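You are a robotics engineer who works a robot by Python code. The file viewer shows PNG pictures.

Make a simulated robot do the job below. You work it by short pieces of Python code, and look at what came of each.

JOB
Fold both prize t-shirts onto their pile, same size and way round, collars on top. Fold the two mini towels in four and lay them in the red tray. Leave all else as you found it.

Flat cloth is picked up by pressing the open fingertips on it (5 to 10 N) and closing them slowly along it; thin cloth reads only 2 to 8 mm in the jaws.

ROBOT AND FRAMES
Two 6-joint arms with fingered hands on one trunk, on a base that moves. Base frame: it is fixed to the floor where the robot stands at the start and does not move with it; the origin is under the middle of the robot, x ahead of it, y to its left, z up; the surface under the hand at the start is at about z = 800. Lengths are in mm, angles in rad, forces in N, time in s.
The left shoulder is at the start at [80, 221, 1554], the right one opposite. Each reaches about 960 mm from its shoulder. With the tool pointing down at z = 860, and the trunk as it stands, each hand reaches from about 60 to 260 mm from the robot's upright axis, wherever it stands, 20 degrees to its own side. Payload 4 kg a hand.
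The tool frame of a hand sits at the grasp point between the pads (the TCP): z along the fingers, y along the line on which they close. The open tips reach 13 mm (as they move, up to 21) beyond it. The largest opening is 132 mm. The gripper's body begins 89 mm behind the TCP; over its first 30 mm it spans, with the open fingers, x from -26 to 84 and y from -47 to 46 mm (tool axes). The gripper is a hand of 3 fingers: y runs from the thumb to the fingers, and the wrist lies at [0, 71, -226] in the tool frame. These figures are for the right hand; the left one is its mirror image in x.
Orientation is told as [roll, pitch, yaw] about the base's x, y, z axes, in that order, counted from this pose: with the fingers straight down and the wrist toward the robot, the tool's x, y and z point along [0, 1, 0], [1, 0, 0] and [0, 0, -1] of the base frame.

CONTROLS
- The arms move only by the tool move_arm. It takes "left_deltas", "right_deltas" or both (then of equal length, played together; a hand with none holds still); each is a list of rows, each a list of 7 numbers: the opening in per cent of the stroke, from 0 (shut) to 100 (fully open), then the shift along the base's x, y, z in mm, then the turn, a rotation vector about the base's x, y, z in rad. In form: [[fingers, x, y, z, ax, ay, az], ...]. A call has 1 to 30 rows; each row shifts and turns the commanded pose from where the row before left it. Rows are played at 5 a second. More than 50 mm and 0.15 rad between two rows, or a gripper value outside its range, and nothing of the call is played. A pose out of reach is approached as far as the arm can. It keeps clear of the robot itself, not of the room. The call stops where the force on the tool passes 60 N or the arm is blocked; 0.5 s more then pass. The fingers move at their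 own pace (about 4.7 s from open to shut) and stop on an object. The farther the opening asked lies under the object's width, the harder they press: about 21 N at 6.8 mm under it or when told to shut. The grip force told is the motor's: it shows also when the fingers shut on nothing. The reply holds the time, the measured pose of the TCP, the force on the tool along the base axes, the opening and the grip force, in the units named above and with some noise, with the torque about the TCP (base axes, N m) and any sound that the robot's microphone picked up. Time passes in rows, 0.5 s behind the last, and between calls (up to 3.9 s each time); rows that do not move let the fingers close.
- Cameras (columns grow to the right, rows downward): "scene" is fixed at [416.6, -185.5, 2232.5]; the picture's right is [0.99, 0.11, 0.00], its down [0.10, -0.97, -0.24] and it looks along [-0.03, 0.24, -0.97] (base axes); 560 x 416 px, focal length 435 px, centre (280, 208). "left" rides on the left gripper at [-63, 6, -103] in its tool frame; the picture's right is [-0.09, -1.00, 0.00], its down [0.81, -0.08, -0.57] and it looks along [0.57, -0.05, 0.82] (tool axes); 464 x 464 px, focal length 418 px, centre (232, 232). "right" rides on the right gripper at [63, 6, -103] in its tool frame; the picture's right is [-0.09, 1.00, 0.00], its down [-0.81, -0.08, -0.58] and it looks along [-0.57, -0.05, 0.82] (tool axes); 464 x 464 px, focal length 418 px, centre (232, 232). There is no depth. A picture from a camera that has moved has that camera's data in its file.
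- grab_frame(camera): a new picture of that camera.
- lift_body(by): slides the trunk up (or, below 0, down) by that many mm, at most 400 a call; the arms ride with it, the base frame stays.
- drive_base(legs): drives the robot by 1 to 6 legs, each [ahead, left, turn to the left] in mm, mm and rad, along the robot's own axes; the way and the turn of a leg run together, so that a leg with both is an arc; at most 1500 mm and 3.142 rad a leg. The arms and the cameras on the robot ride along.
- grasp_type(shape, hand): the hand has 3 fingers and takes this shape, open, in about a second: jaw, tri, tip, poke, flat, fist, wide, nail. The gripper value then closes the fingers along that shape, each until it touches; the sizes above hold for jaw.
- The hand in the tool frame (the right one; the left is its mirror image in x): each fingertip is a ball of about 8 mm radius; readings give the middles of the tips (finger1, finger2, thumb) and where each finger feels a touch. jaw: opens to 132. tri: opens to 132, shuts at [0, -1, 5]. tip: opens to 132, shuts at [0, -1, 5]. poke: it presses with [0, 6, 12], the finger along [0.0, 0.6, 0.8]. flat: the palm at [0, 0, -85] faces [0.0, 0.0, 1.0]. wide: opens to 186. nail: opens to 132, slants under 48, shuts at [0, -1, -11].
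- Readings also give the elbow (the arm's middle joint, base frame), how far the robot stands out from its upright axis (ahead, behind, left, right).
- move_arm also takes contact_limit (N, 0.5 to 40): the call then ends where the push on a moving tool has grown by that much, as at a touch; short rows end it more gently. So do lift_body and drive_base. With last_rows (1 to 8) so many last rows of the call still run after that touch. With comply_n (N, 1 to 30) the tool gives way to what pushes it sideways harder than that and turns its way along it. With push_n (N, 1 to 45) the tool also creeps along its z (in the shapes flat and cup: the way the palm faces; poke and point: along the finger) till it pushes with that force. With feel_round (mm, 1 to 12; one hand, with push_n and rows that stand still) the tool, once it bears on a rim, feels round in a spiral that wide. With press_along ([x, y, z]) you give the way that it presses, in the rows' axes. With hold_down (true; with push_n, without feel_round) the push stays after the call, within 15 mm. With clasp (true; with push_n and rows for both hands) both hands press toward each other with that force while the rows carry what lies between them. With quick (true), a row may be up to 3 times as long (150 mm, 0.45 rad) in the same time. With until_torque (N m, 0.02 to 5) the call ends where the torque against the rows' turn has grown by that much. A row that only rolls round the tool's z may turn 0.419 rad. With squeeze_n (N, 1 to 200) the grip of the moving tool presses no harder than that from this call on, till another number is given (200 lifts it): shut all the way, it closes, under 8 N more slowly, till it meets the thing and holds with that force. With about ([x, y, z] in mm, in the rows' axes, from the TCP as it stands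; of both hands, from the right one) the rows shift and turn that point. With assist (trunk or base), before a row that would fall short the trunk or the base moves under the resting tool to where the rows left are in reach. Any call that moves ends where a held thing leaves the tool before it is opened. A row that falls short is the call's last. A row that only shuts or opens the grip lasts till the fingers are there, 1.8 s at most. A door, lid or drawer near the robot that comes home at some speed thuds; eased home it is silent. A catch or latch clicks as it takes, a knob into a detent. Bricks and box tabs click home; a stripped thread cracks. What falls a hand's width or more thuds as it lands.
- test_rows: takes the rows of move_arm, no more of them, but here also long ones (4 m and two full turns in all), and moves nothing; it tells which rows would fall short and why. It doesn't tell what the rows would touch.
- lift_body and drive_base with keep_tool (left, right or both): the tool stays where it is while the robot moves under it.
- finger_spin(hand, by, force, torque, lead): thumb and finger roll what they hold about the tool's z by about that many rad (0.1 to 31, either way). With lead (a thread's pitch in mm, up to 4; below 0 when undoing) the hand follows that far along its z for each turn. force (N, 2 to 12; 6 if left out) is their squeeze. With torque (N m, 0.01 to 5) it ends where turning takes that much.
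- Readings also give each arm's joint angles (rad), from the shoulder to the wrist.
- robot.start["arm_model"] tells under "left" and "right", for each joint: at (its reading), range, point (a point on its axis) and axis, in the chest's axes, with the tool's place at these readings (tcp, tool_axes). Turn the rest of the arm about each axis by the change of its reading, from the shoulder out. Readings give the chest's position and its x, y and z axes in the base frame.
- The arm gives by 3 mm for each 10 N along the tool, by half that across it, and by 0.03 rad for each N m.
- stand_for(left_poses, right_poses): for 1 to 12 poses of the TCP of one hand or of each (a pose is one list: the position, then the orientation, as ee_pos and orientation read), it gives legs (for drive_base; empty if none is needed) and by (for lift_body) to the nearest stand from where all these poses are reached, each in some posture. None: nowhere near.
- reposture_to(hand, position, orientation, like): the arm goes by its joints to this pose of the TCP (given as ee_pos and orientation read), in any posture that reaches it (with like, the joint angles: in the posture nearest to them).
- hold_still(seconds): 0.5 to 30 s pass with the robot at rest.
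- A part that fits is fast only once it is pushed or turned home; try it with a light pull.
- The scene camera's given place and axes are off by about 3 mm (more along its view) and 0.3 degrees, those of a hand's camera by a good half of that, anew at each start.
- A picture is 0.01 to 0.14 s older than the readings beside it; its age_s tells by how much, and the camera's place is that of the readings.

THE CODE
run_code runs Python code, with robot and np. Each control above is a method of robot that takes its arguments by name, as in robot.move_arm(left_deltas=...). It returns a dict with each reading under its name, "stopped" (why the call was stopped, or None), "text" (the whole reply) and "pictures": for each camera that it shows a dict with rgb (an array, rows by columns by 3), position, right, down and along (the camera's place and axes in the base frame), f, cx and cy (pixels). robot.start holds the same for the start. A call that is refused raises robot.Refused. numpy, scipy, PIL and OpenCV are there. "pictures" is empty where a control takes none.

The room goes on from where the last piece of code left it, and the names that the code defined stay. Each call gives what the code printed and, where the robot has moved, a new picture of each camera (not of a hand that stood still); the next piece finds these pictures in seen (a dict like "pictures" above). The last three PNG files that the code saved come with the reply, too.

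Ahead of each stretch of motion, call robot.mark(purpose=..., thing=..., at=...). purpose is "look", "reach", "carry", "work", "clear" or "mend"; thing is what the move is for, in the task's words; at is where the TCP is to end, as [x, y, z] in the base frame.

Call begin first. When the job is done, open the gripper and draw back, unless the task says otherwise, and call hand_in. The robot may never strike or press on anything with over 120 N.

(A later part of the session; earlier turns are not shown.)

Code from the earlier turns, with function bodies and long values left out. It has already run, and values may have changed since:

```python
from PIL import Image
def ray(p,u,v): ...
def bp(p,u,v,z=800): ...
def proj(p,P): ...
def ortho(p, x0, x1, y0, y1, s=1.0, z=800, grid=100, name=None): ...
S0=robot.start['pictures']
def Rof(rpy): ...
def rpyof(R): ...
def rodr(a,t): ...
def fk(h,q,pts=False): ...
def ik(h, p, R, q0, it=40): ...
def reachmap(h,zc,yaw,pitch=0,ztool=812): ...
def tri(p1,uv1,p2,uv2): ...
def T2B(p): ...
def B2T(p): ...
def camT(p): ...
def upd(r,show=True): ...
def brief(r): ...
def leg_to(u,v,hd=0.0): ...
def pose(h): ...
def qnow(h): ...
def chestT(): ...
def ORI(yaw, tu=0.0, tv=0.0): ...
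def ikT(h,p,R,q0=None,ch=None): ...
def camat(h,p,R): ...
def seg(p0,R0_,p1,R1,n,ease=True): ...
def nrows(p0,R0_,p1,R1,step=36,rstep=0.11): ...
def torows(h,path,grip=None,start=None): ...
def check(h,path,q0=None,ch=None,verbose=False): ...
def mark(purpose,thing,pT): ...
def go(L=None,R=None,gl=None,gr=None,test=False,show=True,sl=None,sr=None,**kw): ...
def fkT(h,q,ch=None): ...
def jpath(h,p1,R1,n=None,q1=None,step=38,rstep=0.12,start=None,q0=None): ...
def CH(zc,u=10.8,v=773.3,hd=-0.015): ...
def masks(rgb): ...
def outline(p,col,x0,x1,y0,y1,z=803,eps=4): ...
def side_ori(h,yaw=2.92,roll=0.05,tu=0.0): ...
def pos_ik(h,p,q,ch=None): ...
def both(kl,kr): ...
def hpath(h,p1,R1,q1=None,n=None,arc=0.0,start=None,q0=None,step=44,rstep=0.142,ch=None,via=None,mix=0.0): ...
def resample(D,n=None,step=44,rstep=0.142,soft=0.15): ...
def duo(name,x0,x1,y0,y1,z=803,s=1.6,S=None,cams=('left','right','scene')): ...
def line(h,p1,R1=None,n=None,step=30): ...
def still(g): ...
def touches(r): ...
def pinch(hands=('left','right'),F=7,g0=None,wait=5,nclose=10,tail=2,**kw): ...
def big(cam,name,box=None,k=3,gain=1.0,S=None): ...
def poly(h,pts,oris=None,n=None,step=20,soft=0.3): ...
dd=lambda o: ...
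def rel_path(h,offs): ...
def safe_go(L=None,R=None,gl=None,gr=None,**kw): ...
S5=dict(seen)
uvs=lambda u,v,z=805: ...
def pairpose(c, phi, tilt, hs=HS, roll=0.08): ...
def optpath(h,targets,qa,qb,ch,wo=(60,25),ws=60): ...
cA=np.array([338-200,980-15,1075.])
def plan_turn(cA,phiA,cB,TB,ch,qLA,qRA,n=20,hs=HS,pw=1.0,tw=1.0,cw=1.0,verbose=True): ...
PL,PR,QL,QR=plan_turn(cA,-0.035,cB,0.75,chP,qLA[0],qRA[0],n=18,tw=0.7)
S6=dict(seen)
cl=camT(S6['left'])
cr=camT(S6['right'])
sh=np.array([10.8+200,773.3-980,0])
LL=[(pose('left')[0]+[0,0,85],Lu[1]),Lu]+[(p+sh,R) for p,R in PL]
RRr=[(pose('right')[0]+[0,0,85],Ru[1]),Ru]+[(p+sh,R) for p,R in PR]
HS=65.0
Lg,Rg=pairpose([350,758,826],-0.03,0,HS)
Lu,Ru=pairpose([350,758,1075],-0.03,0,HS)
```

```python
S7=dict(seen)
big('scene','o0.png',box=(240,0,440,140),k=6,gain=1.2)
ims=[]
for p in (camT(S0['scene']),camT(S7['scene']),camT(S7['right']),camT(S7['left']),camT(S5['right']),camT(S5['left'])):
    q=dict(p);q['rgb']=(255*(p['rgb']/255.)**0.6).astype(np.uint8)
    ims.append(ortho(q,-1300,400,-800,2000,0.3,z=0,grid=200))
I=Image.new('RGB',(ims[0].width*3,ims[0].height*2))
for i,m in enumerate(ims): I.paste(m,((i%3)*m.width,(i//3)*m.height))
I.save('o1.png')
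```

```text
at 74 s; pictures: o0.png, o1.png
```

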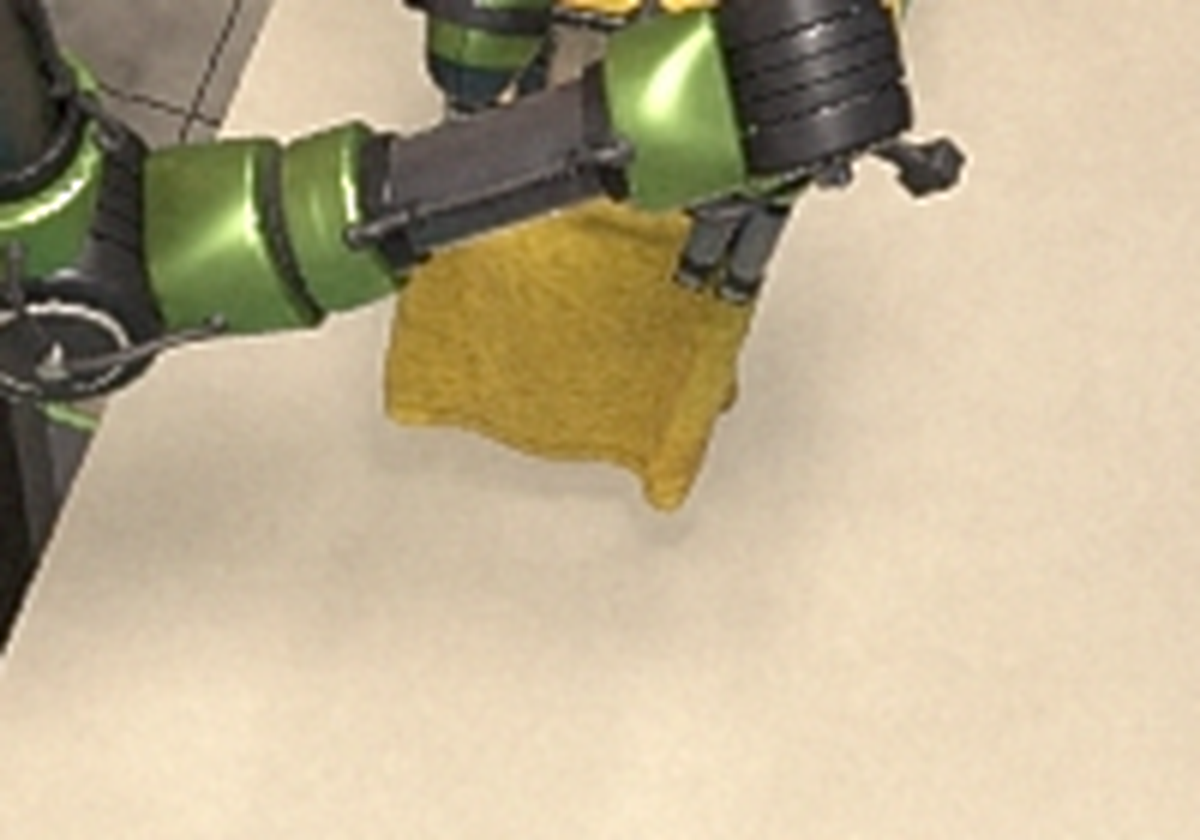

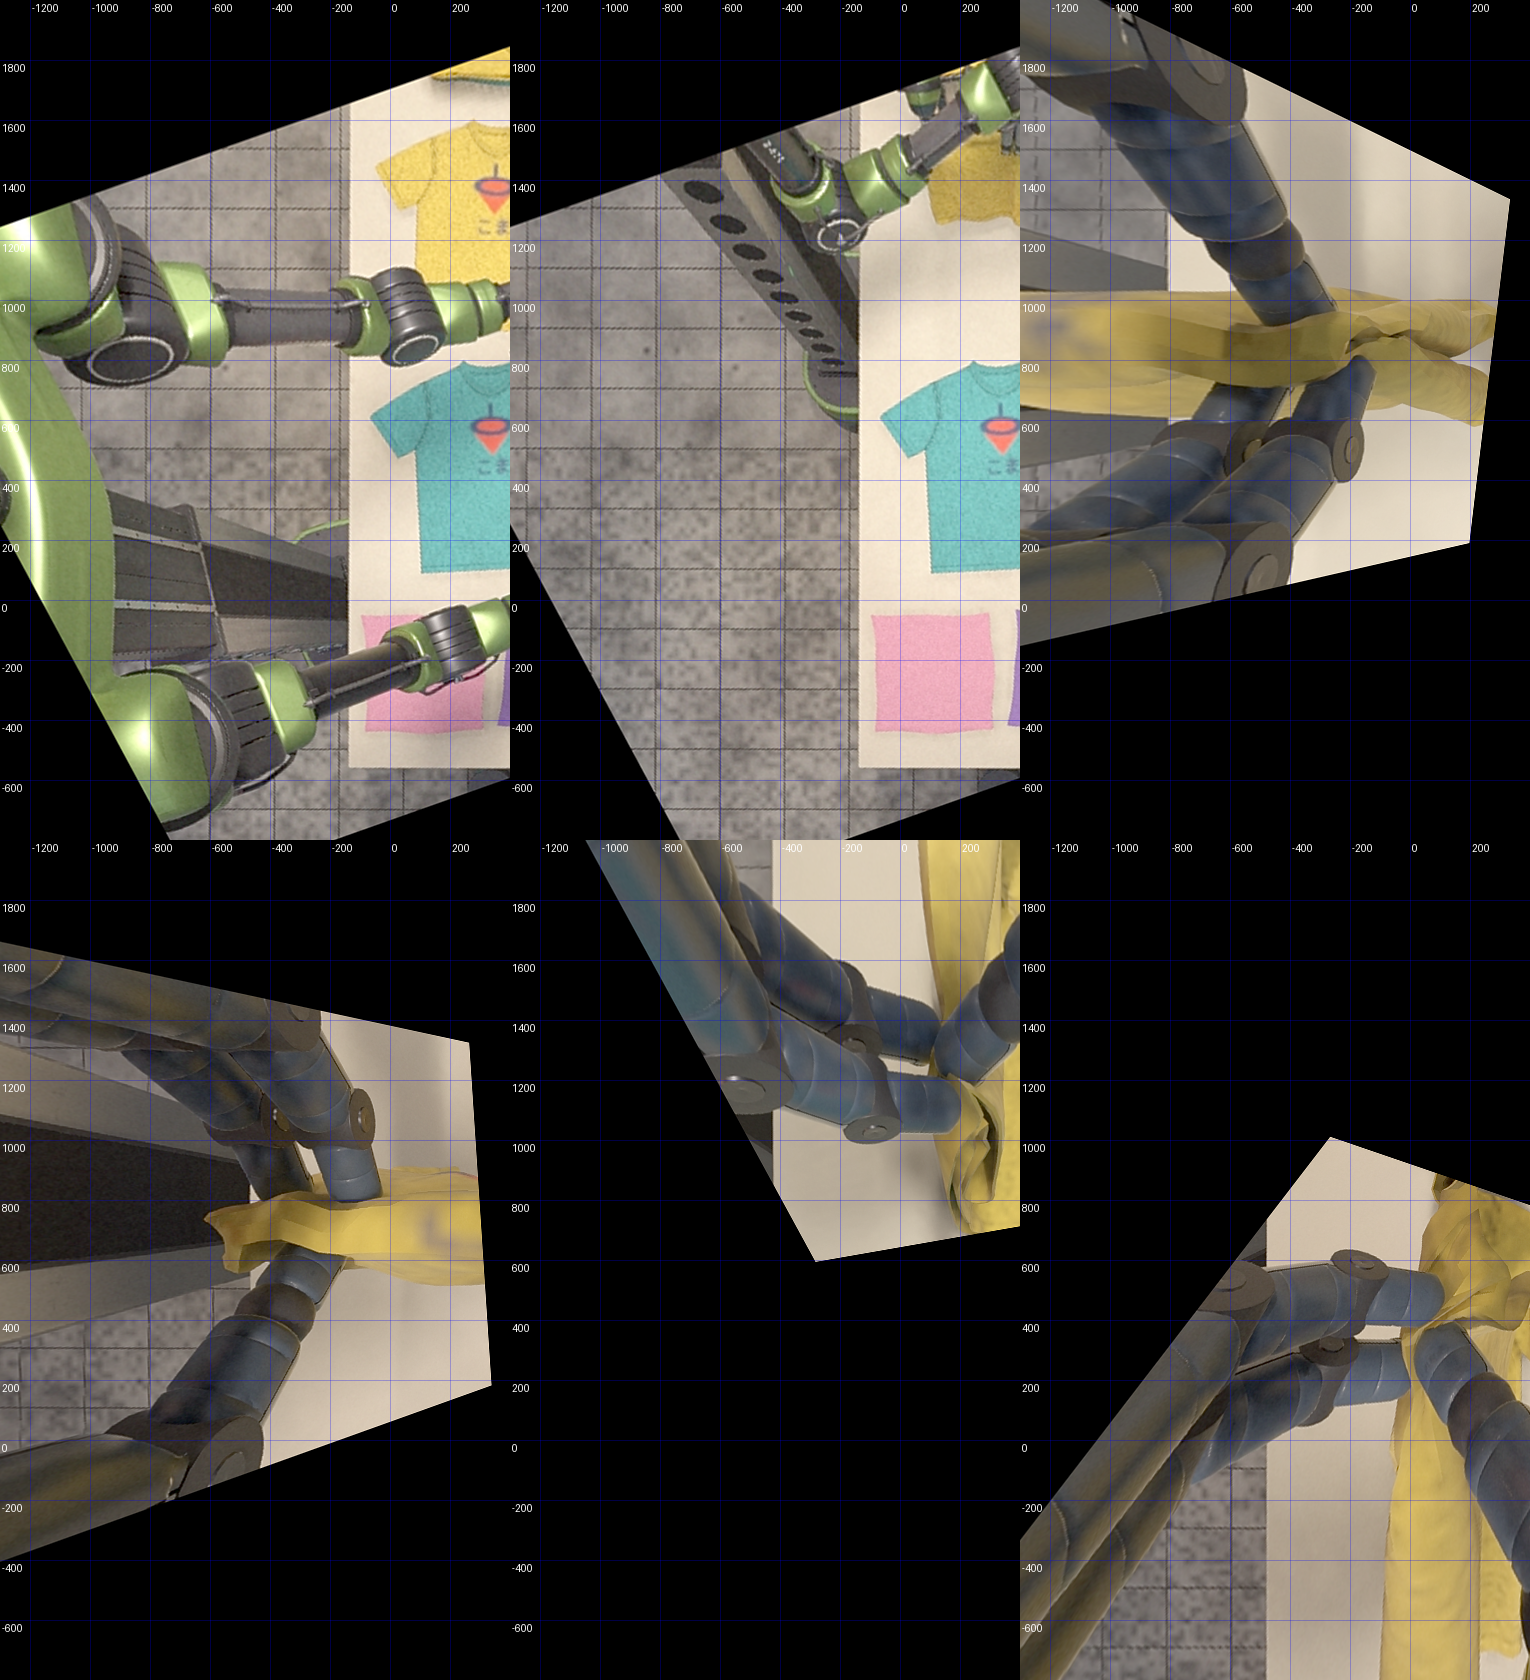

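```python
mark('carry','yellow t-shirt to the pile',[455,1216,1075])
r=upd(robot.drive_base(legs=[leg_to(-200,975)]))
def curpair():
    l=pose('left')[0];r_=pose('right')[0];d=r_-l
    return (l+r_)/2,np.arctan2(d[1],d[0]),np.linalg.norm(d)/2
c,phi,hs=curpair();print(c,phi,hs)
ch=chestT()
qa_l=ikT('left',*pose('left'))[0];qa_r=ikT('right',*pose('right'))[0]
PL,PR,QL,QR=plan_turn(c,phi,np.array([450,1150,1085.]),0.75,ch,qa_l,qa_r,n=22,hs=HS,tw=0.7)
t=go(L=PL,R=PR,test=True)
```

```text
t 76.8 stopped: None
  left T [  74.3  967.6 1071.6] rpyT [-0.072  0.     1.543] F [-0.2 -0.4 -0.6] gap 14.6 grip 21.2 q [-0.721, -0.332, 0.0, 2.337, 0.471, -1.473, 2.339]
  right T [ 203.7  962.3 1070.8] rpyT [-0.084 -0.002 -1.595] F [-0.4  0.  -0.1] gap 12.4 grip 21.0 q [-0.382, 0.023, 0.0, 2.004, 0.677, -1.742, 2.208]
  base T [-205.5  980. ] head -0.016 chest [32.1, 1000.7, 1554.2]
[ 139.00013756  964.92747098 1071.2       ] -0.041119345334383266 64.78767243851257
0 [-0.36  0.04  1.98  0.69 -1.68  2.23] devR [-0.04  0.   -0.  ] | L [-0.68 -0.28  2.31  0.47 -1.58  2.26] devL [ 0.01 -0.   -0.  ] d 130.0 [0 0]
1 [-0.34  0.04  1.96  0.71 -1.62  2.26] devR [-0.04  0.    0.  ] | L [-0.66 -0.25  2.29  0.46 -1.67  2.18] devL [-0.   -0.01  0.  ] d 130.0 [0.09 0.08]
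2 [-0.32  0.04  1.95  0.72 -1.56  2.29] devR [-0.05  0.    0.01] | L [-0.63 -0.21  2.27  0.44 -1.75  2.1 ] devL [-0.02 -0.01  0.  ] d 130.0 [0.09 0.08]
3 [-0.31  0.04  1.94  0.73 -1.49  2.31] devR [-0.04  0.    0.01] | L [-0.61 -0.18  2.25  0.42 -1.82  2.02] devL [-0.04 -0.01  0.  ] d 130.0 [0.09 0.08]
4 [-0.3   0.04  1.92  0.74 -1.42  2.33] devR [-0.04  0.    0.01] | L [-0.58 -0.16  2.23  0.39 -1.88  1.92] devL [-0.05 -0.01  0.  ] d 130.0 [0.09 0.08]
5 [-0.29  0.04  1.91  0.75 -1.33  2.35] devR [-0.02  0.    0.01] | L [-0.55 -0.15  2.22  0.35 -1.91  1.82] devL [-0.07 -0.02 -0.01] d 130.0 [0.08 0.09]
6 [-0.28  0.03  1.9   0.77 -1.23  2.37] devR [0. 0. 0.] | L [-0.52 -0.14  2.21  0.3  -1.93  1.7 ] devL [-0.09 -0.04 -0.02] d 130.0 [0.09 0.09]
7 [-0.28  0.01  1.89  0.78 -1.12  2.38] devR [ 0.03 -0.   -0.  ] | L [-0.5  -0.14  2.2   0.25 -1.93  1.58] devL [-0.11 -0.05 -0.04] d 130.0 [0.09 0.1 ]
8 [-0.28 -0.01  1.88  0.81 -1.    2.37] devR [ 0.07 -0.   -0.01] | L [-0.46 -0.13  2.19  0.21 -1.93  1.45] devL [-0.14 -0.06 -0.04] d 130.0 [0.09 0.1 ]
9 [-0.29 -0.03  1.86  0.84 -0.86  2.36] devR [ 0.12 -0.01 -0.01] | L [-0.43 -0.13  2.17  0.16 -1.93  1.32] devL [-0.16 -0.06 -0.04] d 130.0 [0.09 0.11]
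10 [-0.31 -0.05  1.84  0.88 -0.71  2.33] devR [ 0.17 -0.01 -0.02] | L [-0.39 -0.11  2.15  0.12 -1.93  1.18] devL [-0.18 -0.06 -0.04] d 130.0 [0.09 0.11]
11 [-0.34 -0.06  1.81  0.94 -0.55  2.28] devR [ 0.22 -0.02 -0.03] | L [-0.34 -0.1   2.13  0.09 -1.93  1.04] devL [-0.19 -0.05 -0.03] d 130.0 [0.09 0.11]
12 [-0.38 -0.07  1.77  1.   -0.39  2.22] devR [ 0.27 -0.02 -0.03] | L [-0.29 -0.07  2.1   0.06 -1.93  0.91] devL [-0.19 -0.03 -0.03] d 130.0 [0.08 0.11]
13 [-0.42 -0.06  1.73  1.08 -0.24  2.14] devR [ 0.3  -0.02 -0.03] | L [-0.24 -0.05  2.07  0.05 -1.93  0.77] devL [-0.18 -0.02 -0.02] d 130.0 [0.08 0.1 ]
14 [-0.47 -0.05  1.68  1.16 -0.09  2.05] devR [ 0.32 -0.02 -0.02] | L [-0.19 -0.02  2.03  0.04 -1.93  0.64] devL [-0.16 -0.01 -0.01] d 130.0 [0.08 0.09]
15 [-0.52 -0.02  1.64  1.26  0.05  1.95] devR [ 0.32 -0.02 -0.02] | L [-0.14  0.02  1.99  0.04 -1.93  0.52] devL [-0.14 -0.   -0.01] d 130.0 [0.07 0.09]
16 [-0.57  0.01  1.59  1.36  0.18  1.85] devR [ 0.31 -0.02 -0.01] | L [-0.09  0.06  1.95  0.04 -1.93  0.4 ] devL [-0.12  0.   -0.01] d 130.0 [0.07 0.08]
17 [-0.61  0.06  1.55  1.46  0.3   1.74] devR [ 0.28 -0.01 -0.  ] | L [-0.05  0.1   1.9   0.05 -1.93  0.29] devL [-0.1   0.01 -0.  ] d 130.0 [0.07 0.07]
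18 [-0.65  0.11  1.51  1.57  0.4   1.63] devR [ 0.23 -0.01  0.  ] | L [-0.01  0.15  1.85  0.05 -1.93  0.18] devL [-0.07  0.01 -0.  ] d 130.0 [0.07 0.07]
19 [-0.68  0.16  1.47  1.68  0.49  1.52] devR [ 0.17 -0.01  0.01] | L [ 0.03  0.19  1.79  0.06 -1.93  0.08] devL [-0.04  0.01 -0.  ] d 130.0 [0.07 0.08]
20 [-0.69  0.22  1.43  1.79  0.58  1.41] devR [ 0.09 -0.    0.01] | L [ 0.06  0.24  1.73  0.06 -1.92 -0.01] devL [-0.02  0.01 -0.  ] d 130.0 [0.06 0.08]
21 [-0.71  0.28  1.39  1.9   0.66  1.31] devR [ 0. -0. -0.] | L [ 0.09  0.28  1.67  0.07 -1.91 -0.1 ] devL [-0.  0. -0.] d 130.0 [0.06 0.09]
every row is in reach
left fingertips at the last pose, as now bent (base frame): [[726.0, 1064.0, 1090.0], [732.0, 1087.0, 1089.0], [712.0, 1079.0, 1077.0]]
right fingertips at the last pose, as now bent (base frame): [[681.0, 942.0, 1077.0], [685.0, 965.0, 1077.0], [696.0, 950.0, 1092.0]]
at 78 s; pictures: scene, right, left
```

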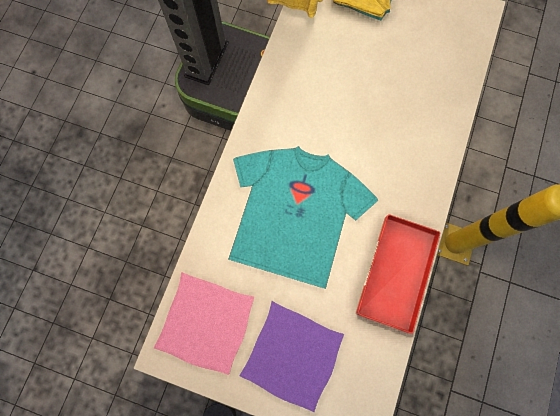

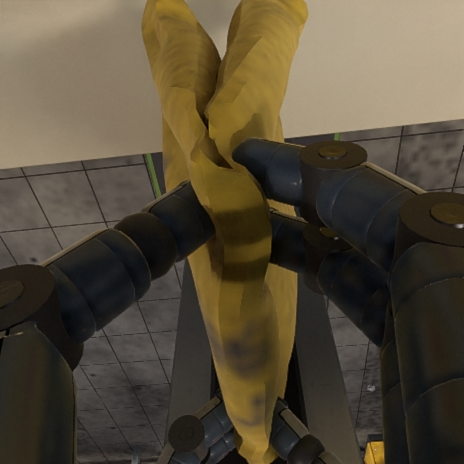

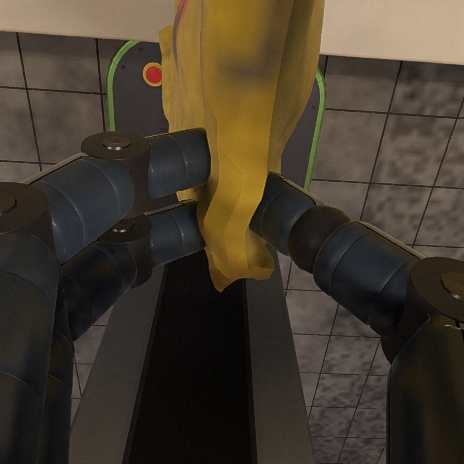

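```python
PL,PR,QL,QR=plan_turn(c,phi,np.array([440,1150,1075.]),0.75,ch,qa_l,qa_r,n=22,hs=HS,tw=0.7,verbose=False)
r=safe_go(PL,PR)
```

```text
left (np.True_, np.float64(0.074), np.float64(0.14))
right (np.True_, np.float64(0.327), np.float64(0.16))
right hand would fall short: row 16 (row 16: the arm can't take that pose from this posture; short by 6.0 mm and 0.052 rad; the last pose is in reach with the trunk moved by -500.0 mm; with assist the robot looks for a place from which the rows are in reach)
left fingertips at the last pose, as now bent (base frame): [[716.0, 1066.0, 1080.0], [723.0, 1090.0, 1080.0], [702.0, 1082.0, 1067.0]]
right fingertips at the last pose, as now bent (base frame): [[672.0, 944.0, 1067.0], [675.0, 968.0, 1068.0], [686.0, 953.0, 1082.0]]
Traceback (most recent call last):
  File "code43", line 3, in <module>
    r=safe_go(PL,PR)
  File "code27", line 10, in safe_go
    print(t['text']); raise RuntimeError('not in reach')
                      ^^^^^^^^^^^^^^^^^^^^^^^^^^^^^^^^^^
RuntimeError: not in reach
at 78 s; pictures: scene
```

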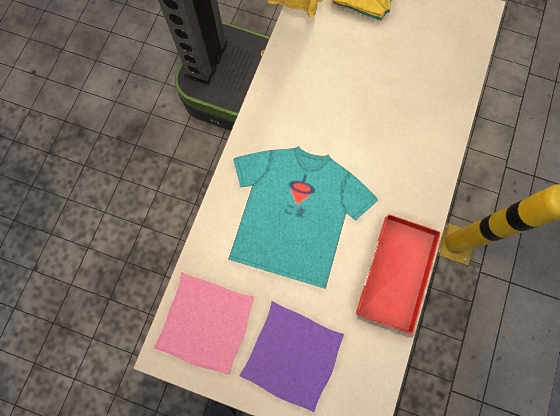

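```python
from scipy.interpolate import CubicSpline
def retime(QL,QR,qa_l,qa_r,ch):
    n=len(QR);s=np.arange(n+1)
    fl=CubicSpline(s,np.vstack([qa_l,QL]));fr=CubicSpline(s,np.vstack([qa_r,QR]))
    ss=np.linspace(0,n,2000);s0=ss[np.argmin(np.abs(fr(ss)[:,4]))]
    k=int(np.floor(s0))
    knots=np.r_[np.linspace(0,s0-0.55,k+1)[1:],np.linspace(s0+0.55,n,n-k)]
    print('q5 at crossing',fr(s0-0.55)[4].round(3),fr(s0+0.55)[4].round(3))
    return [fkT('left',fl(x),ch) for x in knots],[fkT('right',fr(x),ch) for x in knots]
print(QR[:,4].round(2))
a,b=retime(QL,QR,qa_l,qa_r,ch)
print(max(np.linalg.norm(x[4:]) for x in torows('right',b)),max(np.linalg.norm(x[1:4]) for x in torows('right',b)))
r=safe_go(a,b)
```

```text
[-1.68 -1.62 -1.56 -1.49 -1.41 -1.32 -1.23 -1.11 -0.99 -0.85 -0.7  -0.54
 -0.38 -0.23 -0.08  0.06  0.19  0.31  0.41  0.5   0.59  0.67]
q5 at crossing -0.079 0.074
0.1105360189680953 13.402401711511978
left (np.True_, np.float64(0.074), np.float64(0.14))
right (np.True_, np.float64(0.327), np.float64(0.16))
t 83.5 stopped: None
  left T [ 440.7 1215.8 1074.5] rpyT [-0.082 -0.747 -0.003] F [-0.3 -1.2 -1.6] gap 12.8 grip 21.4 q [0.087, 0.239, 0.0, 1.709, 0.068, -1.902, -0.103]
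  right T [ 439.5 1085.9 1075.4] rpyT [-0.077  0.754 -3.139] F [-0.6 -0.1 -0.5] gap 11.6 grip 21.0 q [-0.728, 0.246, 0.0, 1.412, 1.866, 0.681, 1.342]
  base T [-205.5  980. ] head -0.016 chest [33.8, 1002.1, 1554.2]
at 84 s; pictures: scene, right, left
```

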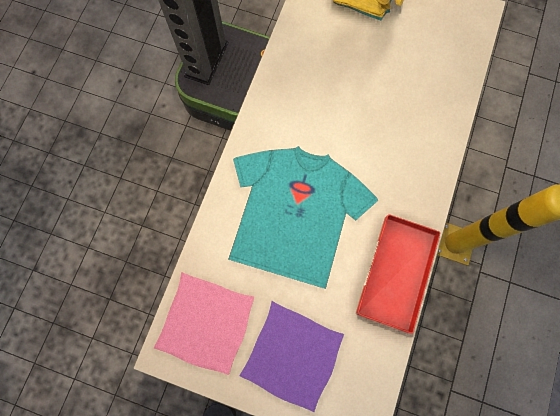

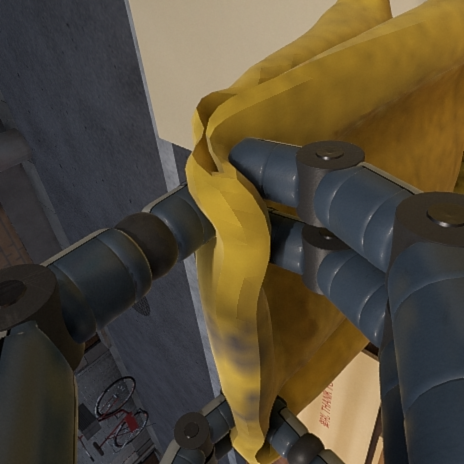

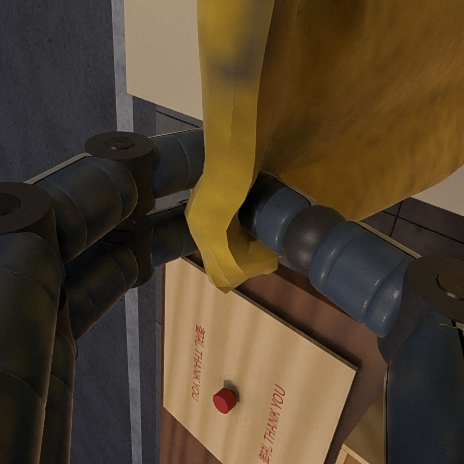

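```python
S8=dict(seen);cl=camT(S8['left']);cr=camT(S8['right']);cs=camT(S8['scene'])
big('scene','o0.png',box=(320,0,430,50),k=12,gain=1.1)
big('right','o1.png',gain=1.4)
for uv in ((402,0),(400,10),(396,13),(390,3)):
    print(uv,[bp(cs,*uv,z).round().tolist() for z in (860,880,900)])
print(proj(cr,[[450,1065,870],[480,1065,870],[450,1065,920],[450,1240,880],[480,1240,880]]).round())
```

```text
(402, 0) [[496.0, 1129.0, 860.0], [495.0, 1112.0, 880.0], [494.0, 1094.0, 900.0]]
(400, 10) [[500.0, 1086.0, 860.0], [500.0, 1069.0, 880.0], [499.0, 1052.0, 900.0]]
(396, 13) [[490.0, 1069.0, 860.0], [489.0, 1052.0, 880.0], [489.0, 1035.0, 900.0]]
(390, 3) [[457.0, 1102.0, 860.0], [457.0, 1085.0, 880.0], [457.0, 1068.0, 900.0]]
[[477. -23.]
 [421. -25.]
 [437.  -2.]
 [409. 239.]
 [374. 224.]]
at 84 s; pictures: o0.png, o1.png
```

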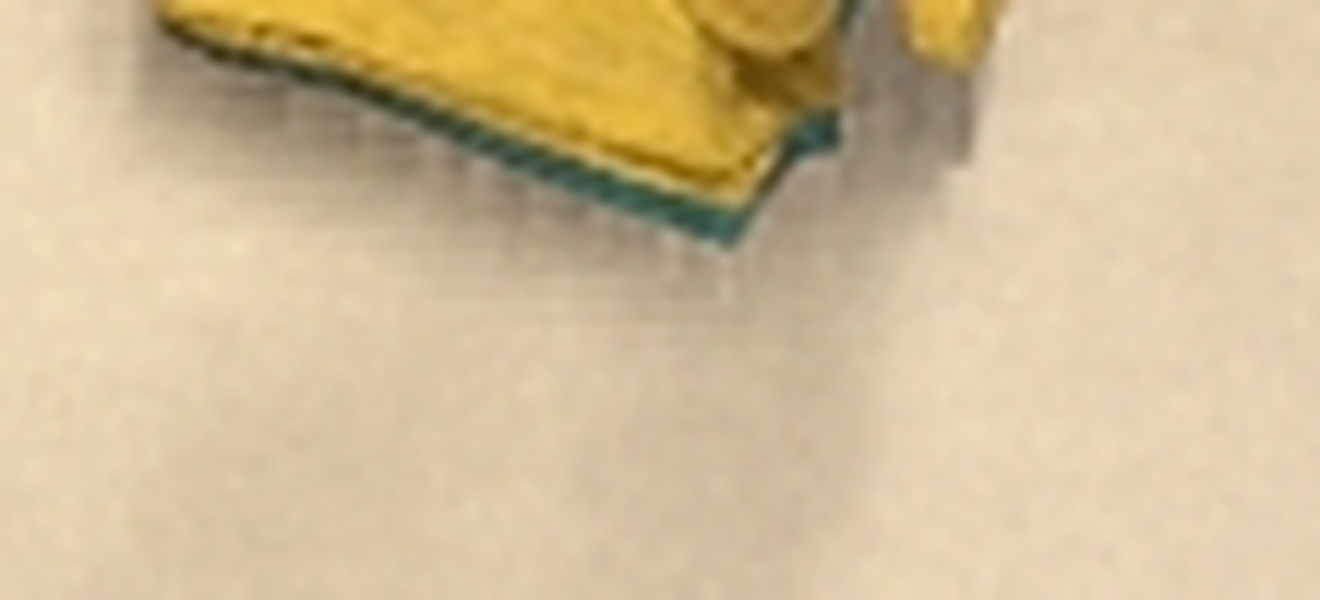

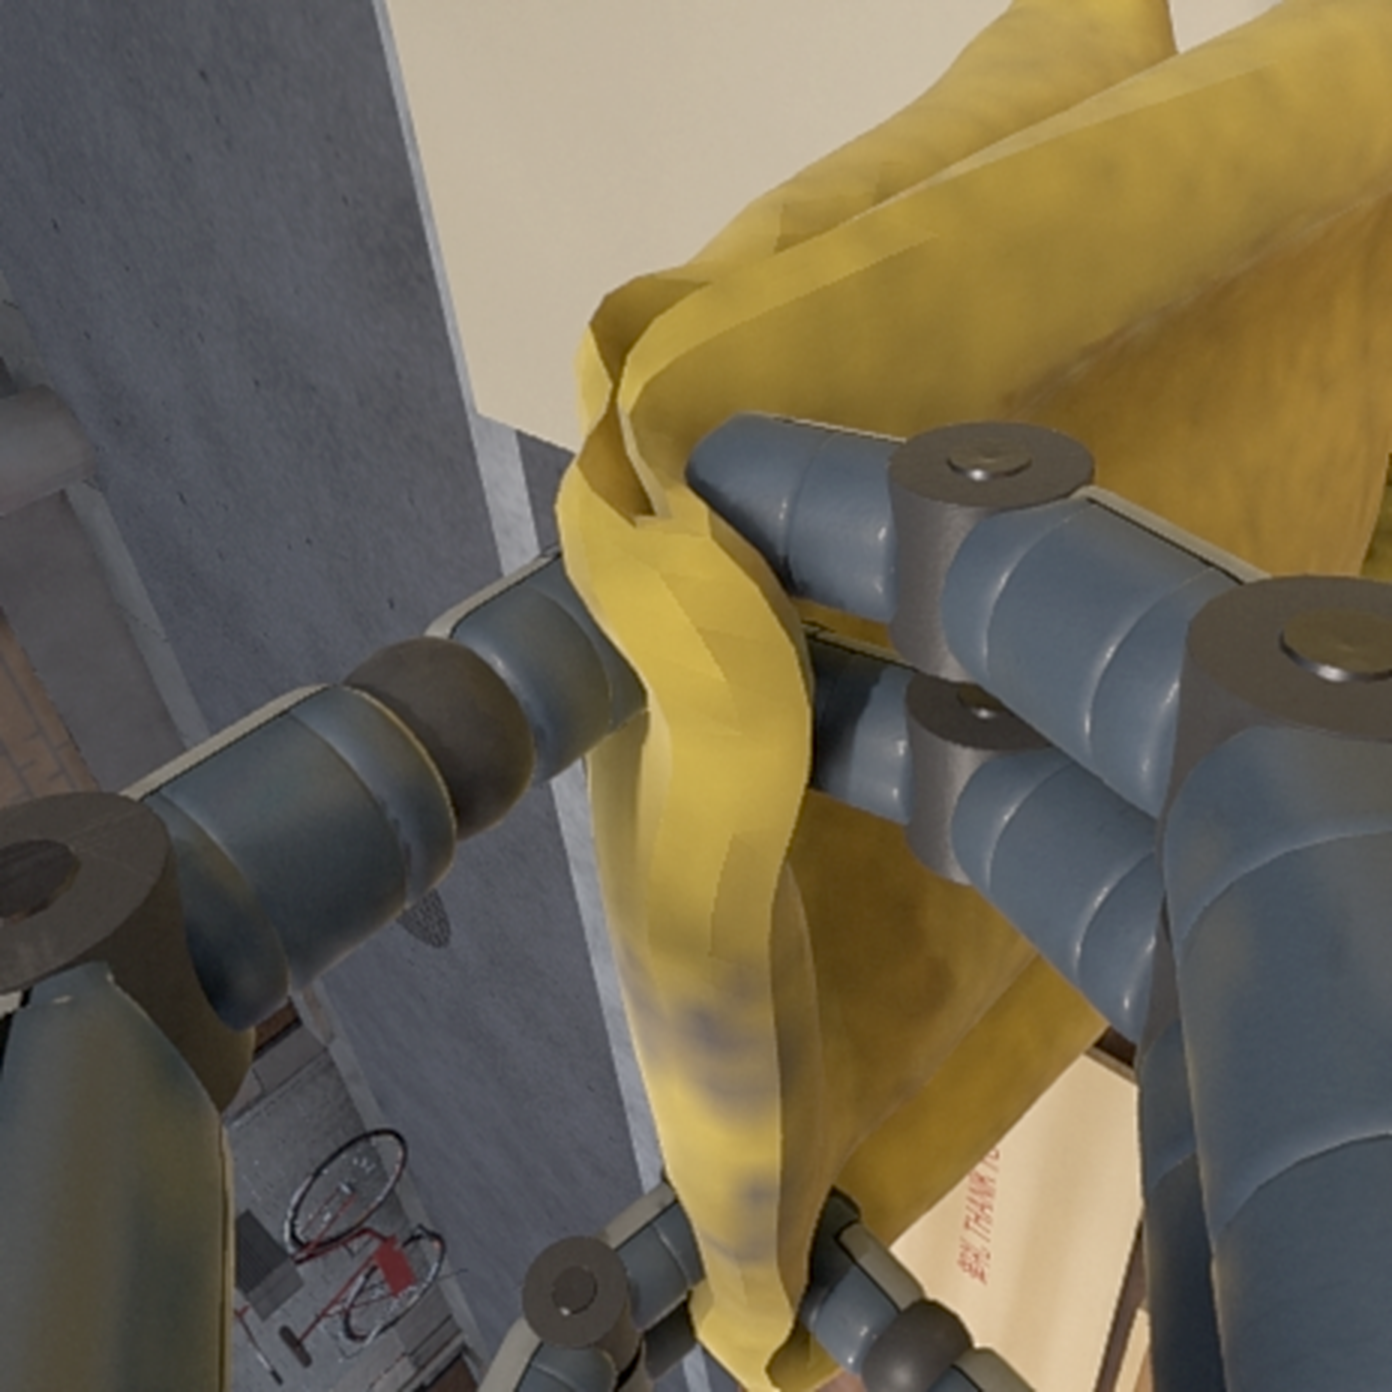

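```python
def pairpath(wps,n,hs=None,soft=0.25):
    hs=HS if hs is None else hs
    DL=[pose('left')];DR=[pose('right')]
    for c,phi,tilt in wps:
        l,r_=pairpose(c,phi,tilt,hs);DL.append(l);DR.append(r_)
    return resample(DL,n,20,0.12,soft),resample(DR,n,20,0.12,soft)
P2=-np.pi/2
a,b=pairpath([((438,1150,1040),P2,0.75),((428,1150,1015),P2,0.75),((375,1150,972),P2,0.74)],9)
mark('carry','yellow t-shirt onto the pile',[268,1215,857])
r=safe_go(a,b)
```

```text
left (np.True_, np.float64(0.145), np.float64(0.04))
right (np.True_, np.float64(1.037), np.float64(0.07))
t 87.1 stopped: None
  left T [ 373.7 1214.1  972.2] rpyT [-0.077 -0.738  0.004] F [ 0.6 -1.4 -1.8] gap 12.8 grip 20.7 q [0.093, 0.03, 0.0, 1.672, 0.061, -1.665, -0.115]
  right T [ 374.  1084.8  972.3] rpyT [-0.077  0.735 -3.141] F [-0.4  0.1 -0.1] gap 11.6 grip 21.6 q [-0.82, 0.157, 0.0, 1.237, 1.578, 0.735, 1.744]
  base T [-205.5  980. ] head -0.016 chest [32.8, 1002.1, 1554.2]
at 87 s; pictures: scene, right, left
```

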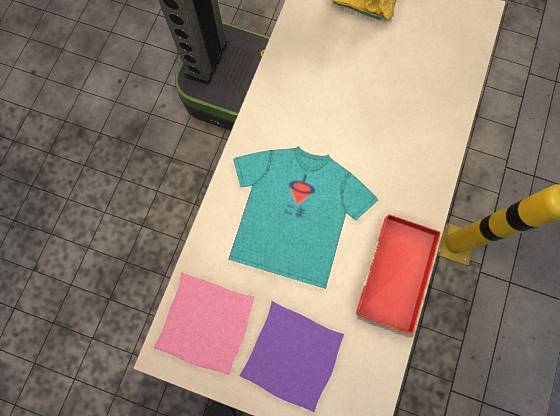

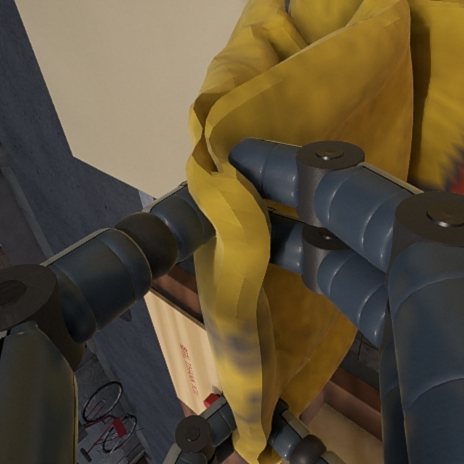

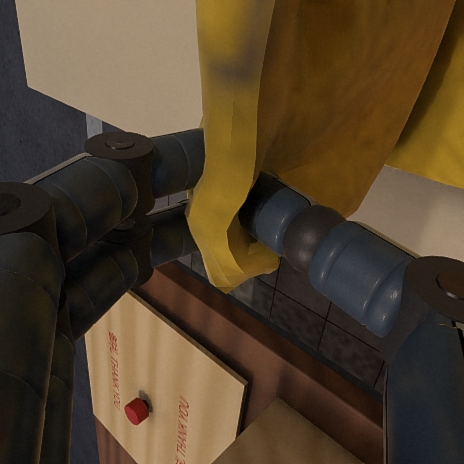

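```python
big('scene','o0.png',box=(320,0,430,50),k=12,gain=1.1)
big('right','o1.png',gain=1.4)
cl=camT(seen['left']);cr=camT(seen['right']);cs=camT(seen['scene'])
print([bp(cl,*uv,830).round() for uv in ((386,165),(463,188))])
print([bp(cr,*uv,835).round() for uv in ((410,5),(412,100),(440,180))])
```

```text
[array([ 383., 1238.,  830.]), array([ 342., 1236.,  830.])]
[array([ 386., 1063.,  835.]), array([ 378., 1105.,  835.]), array([ 355., 1144.,  835.])]
at 87 s; pictures: o0.png, o1.png
```

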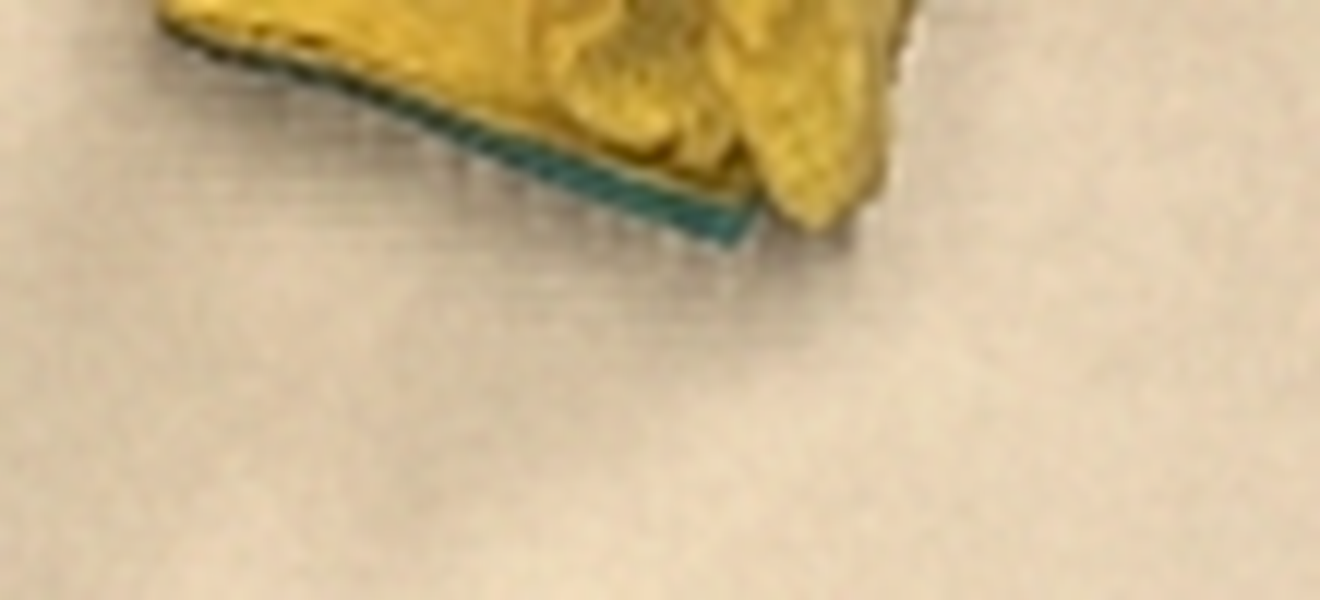

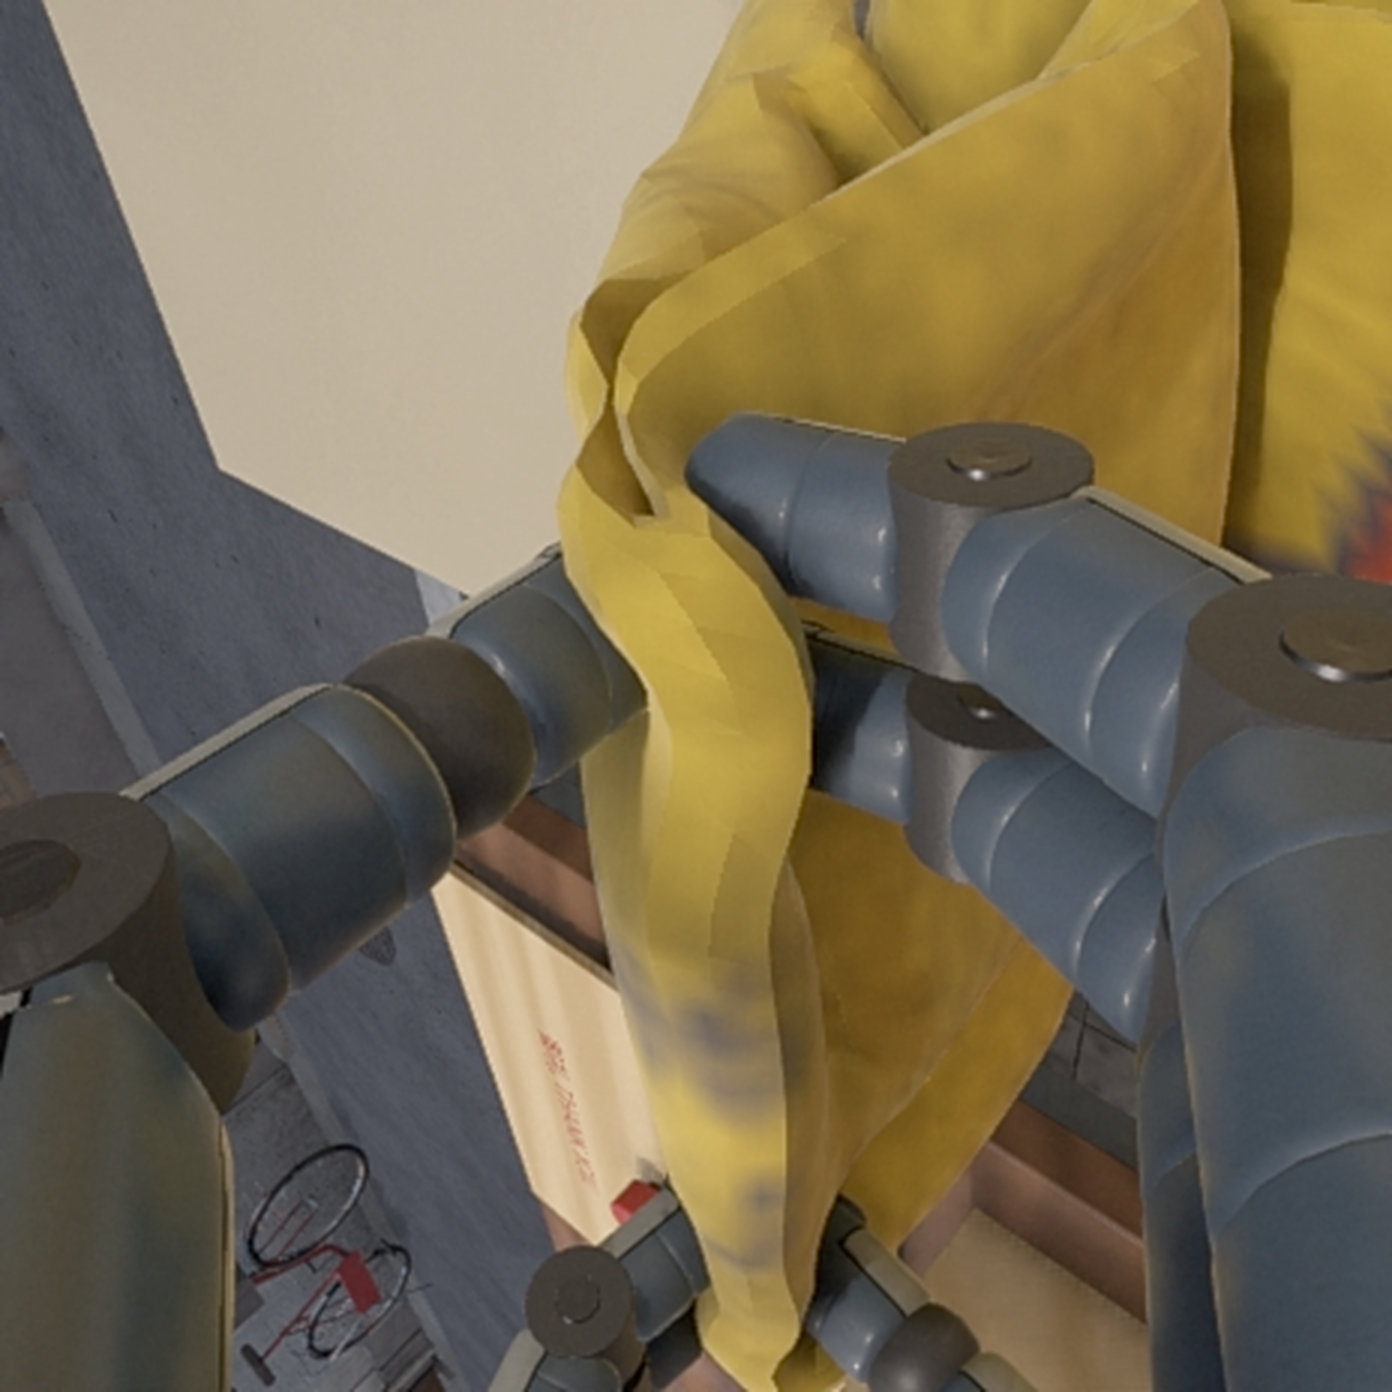

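```python
a,b=pairpath([((325,1149,925),P2,0.72),((290,1149,886),P2,0.7),((268,1149,859),P2,0.7)],10,soft=0.4)
r=safe_go(a,b)
```

```text
left (np.True_, np.float64(0.361), np.float64(0.03))
right (np.True_, np.float64(0.849), np.float64(0.05))
t 89.8 stopped: None
  left T [ 268.  1214.4  860. ] rpyT [-0.089 -0.705  0.005] F [ 1.9 -0.7  1.3] gap 12.8 grip 20.8 q [0.126, -0.188, 0.0, 1.571, 0.068, -1.384, -0.173]
  right T [ 267.7 1083.6  859.6] rpyT [-0.082  0.703  3.14 ] F [0.5 0.4 0.9] gap 11.4 grip 21.0 q [-1.021, 0.12, 0.0, 0.937, 1.396, 0.946, 2.15]
  base T [-205.5  980. ] head -0.016 chest [31.8, 1002.2, 1554.3]
at 90 s; pictures: scene, right, left
```

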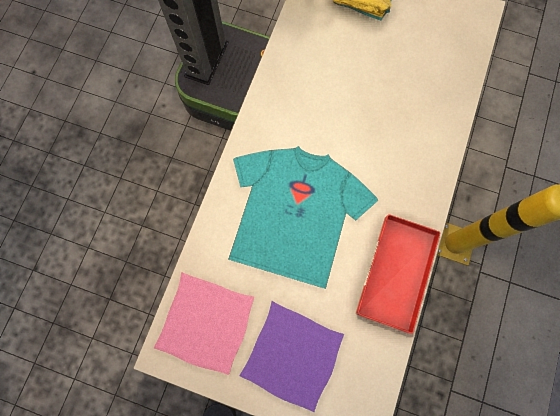

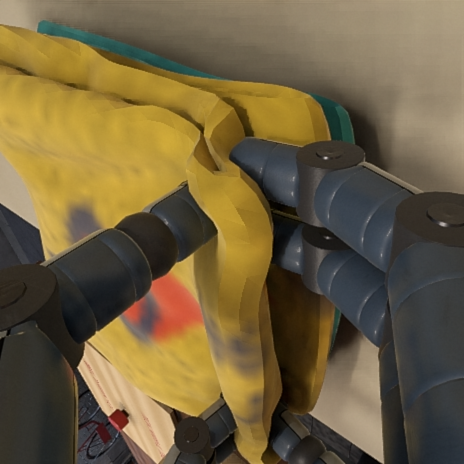

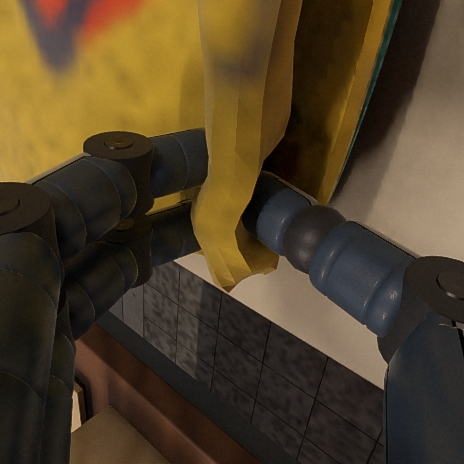

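```python
big('scene','o0.png',box=(320,0,430,50),k=12,gain=1.1)
big('right','o1.png',gain=1.3)
cl=camT(seen['left']);cr=camT(seen['right']);cs=camT(seen['scene'])
print('pile near edge',[bp(cr,*uv,828).round() for uv in ((318,100),(330,300),(312,410))],[bp(cl,*uv,828).round() for uv in ((385,0),(330,200))])
print('teal',[bp(cr,*uv,810).round() for uv in ((348,105),(40,22))])
print('crest',tri(cl,(222,290),cr,(255,462)), tri(cl,(240,60),cr,(255,412)))
```

```text
pile near edge [array([ 259., 1063.,  828.]), array([ 250., 1143.,  828.]), array([ 255., 1237.,  828.])] [array([ 251., 1159.,  828.]), array([ 253., 1216.,  828.])]
teal [array([ 259., 1071.,  810.]), array([ 441., 1061.,  810.])]
crest (array([ 262.69219125, 1236.89493338,  867.83630208]), array([ 263.51921693, 1236.8100848 ,  868.38184521])) (array([ 259.9363181 , 1172.64570774,  873.73231306]), array([ 256.64795136, 1172.87924231,  871.19092982]))
at 90 s; pictures: o0.png, o1.png
```

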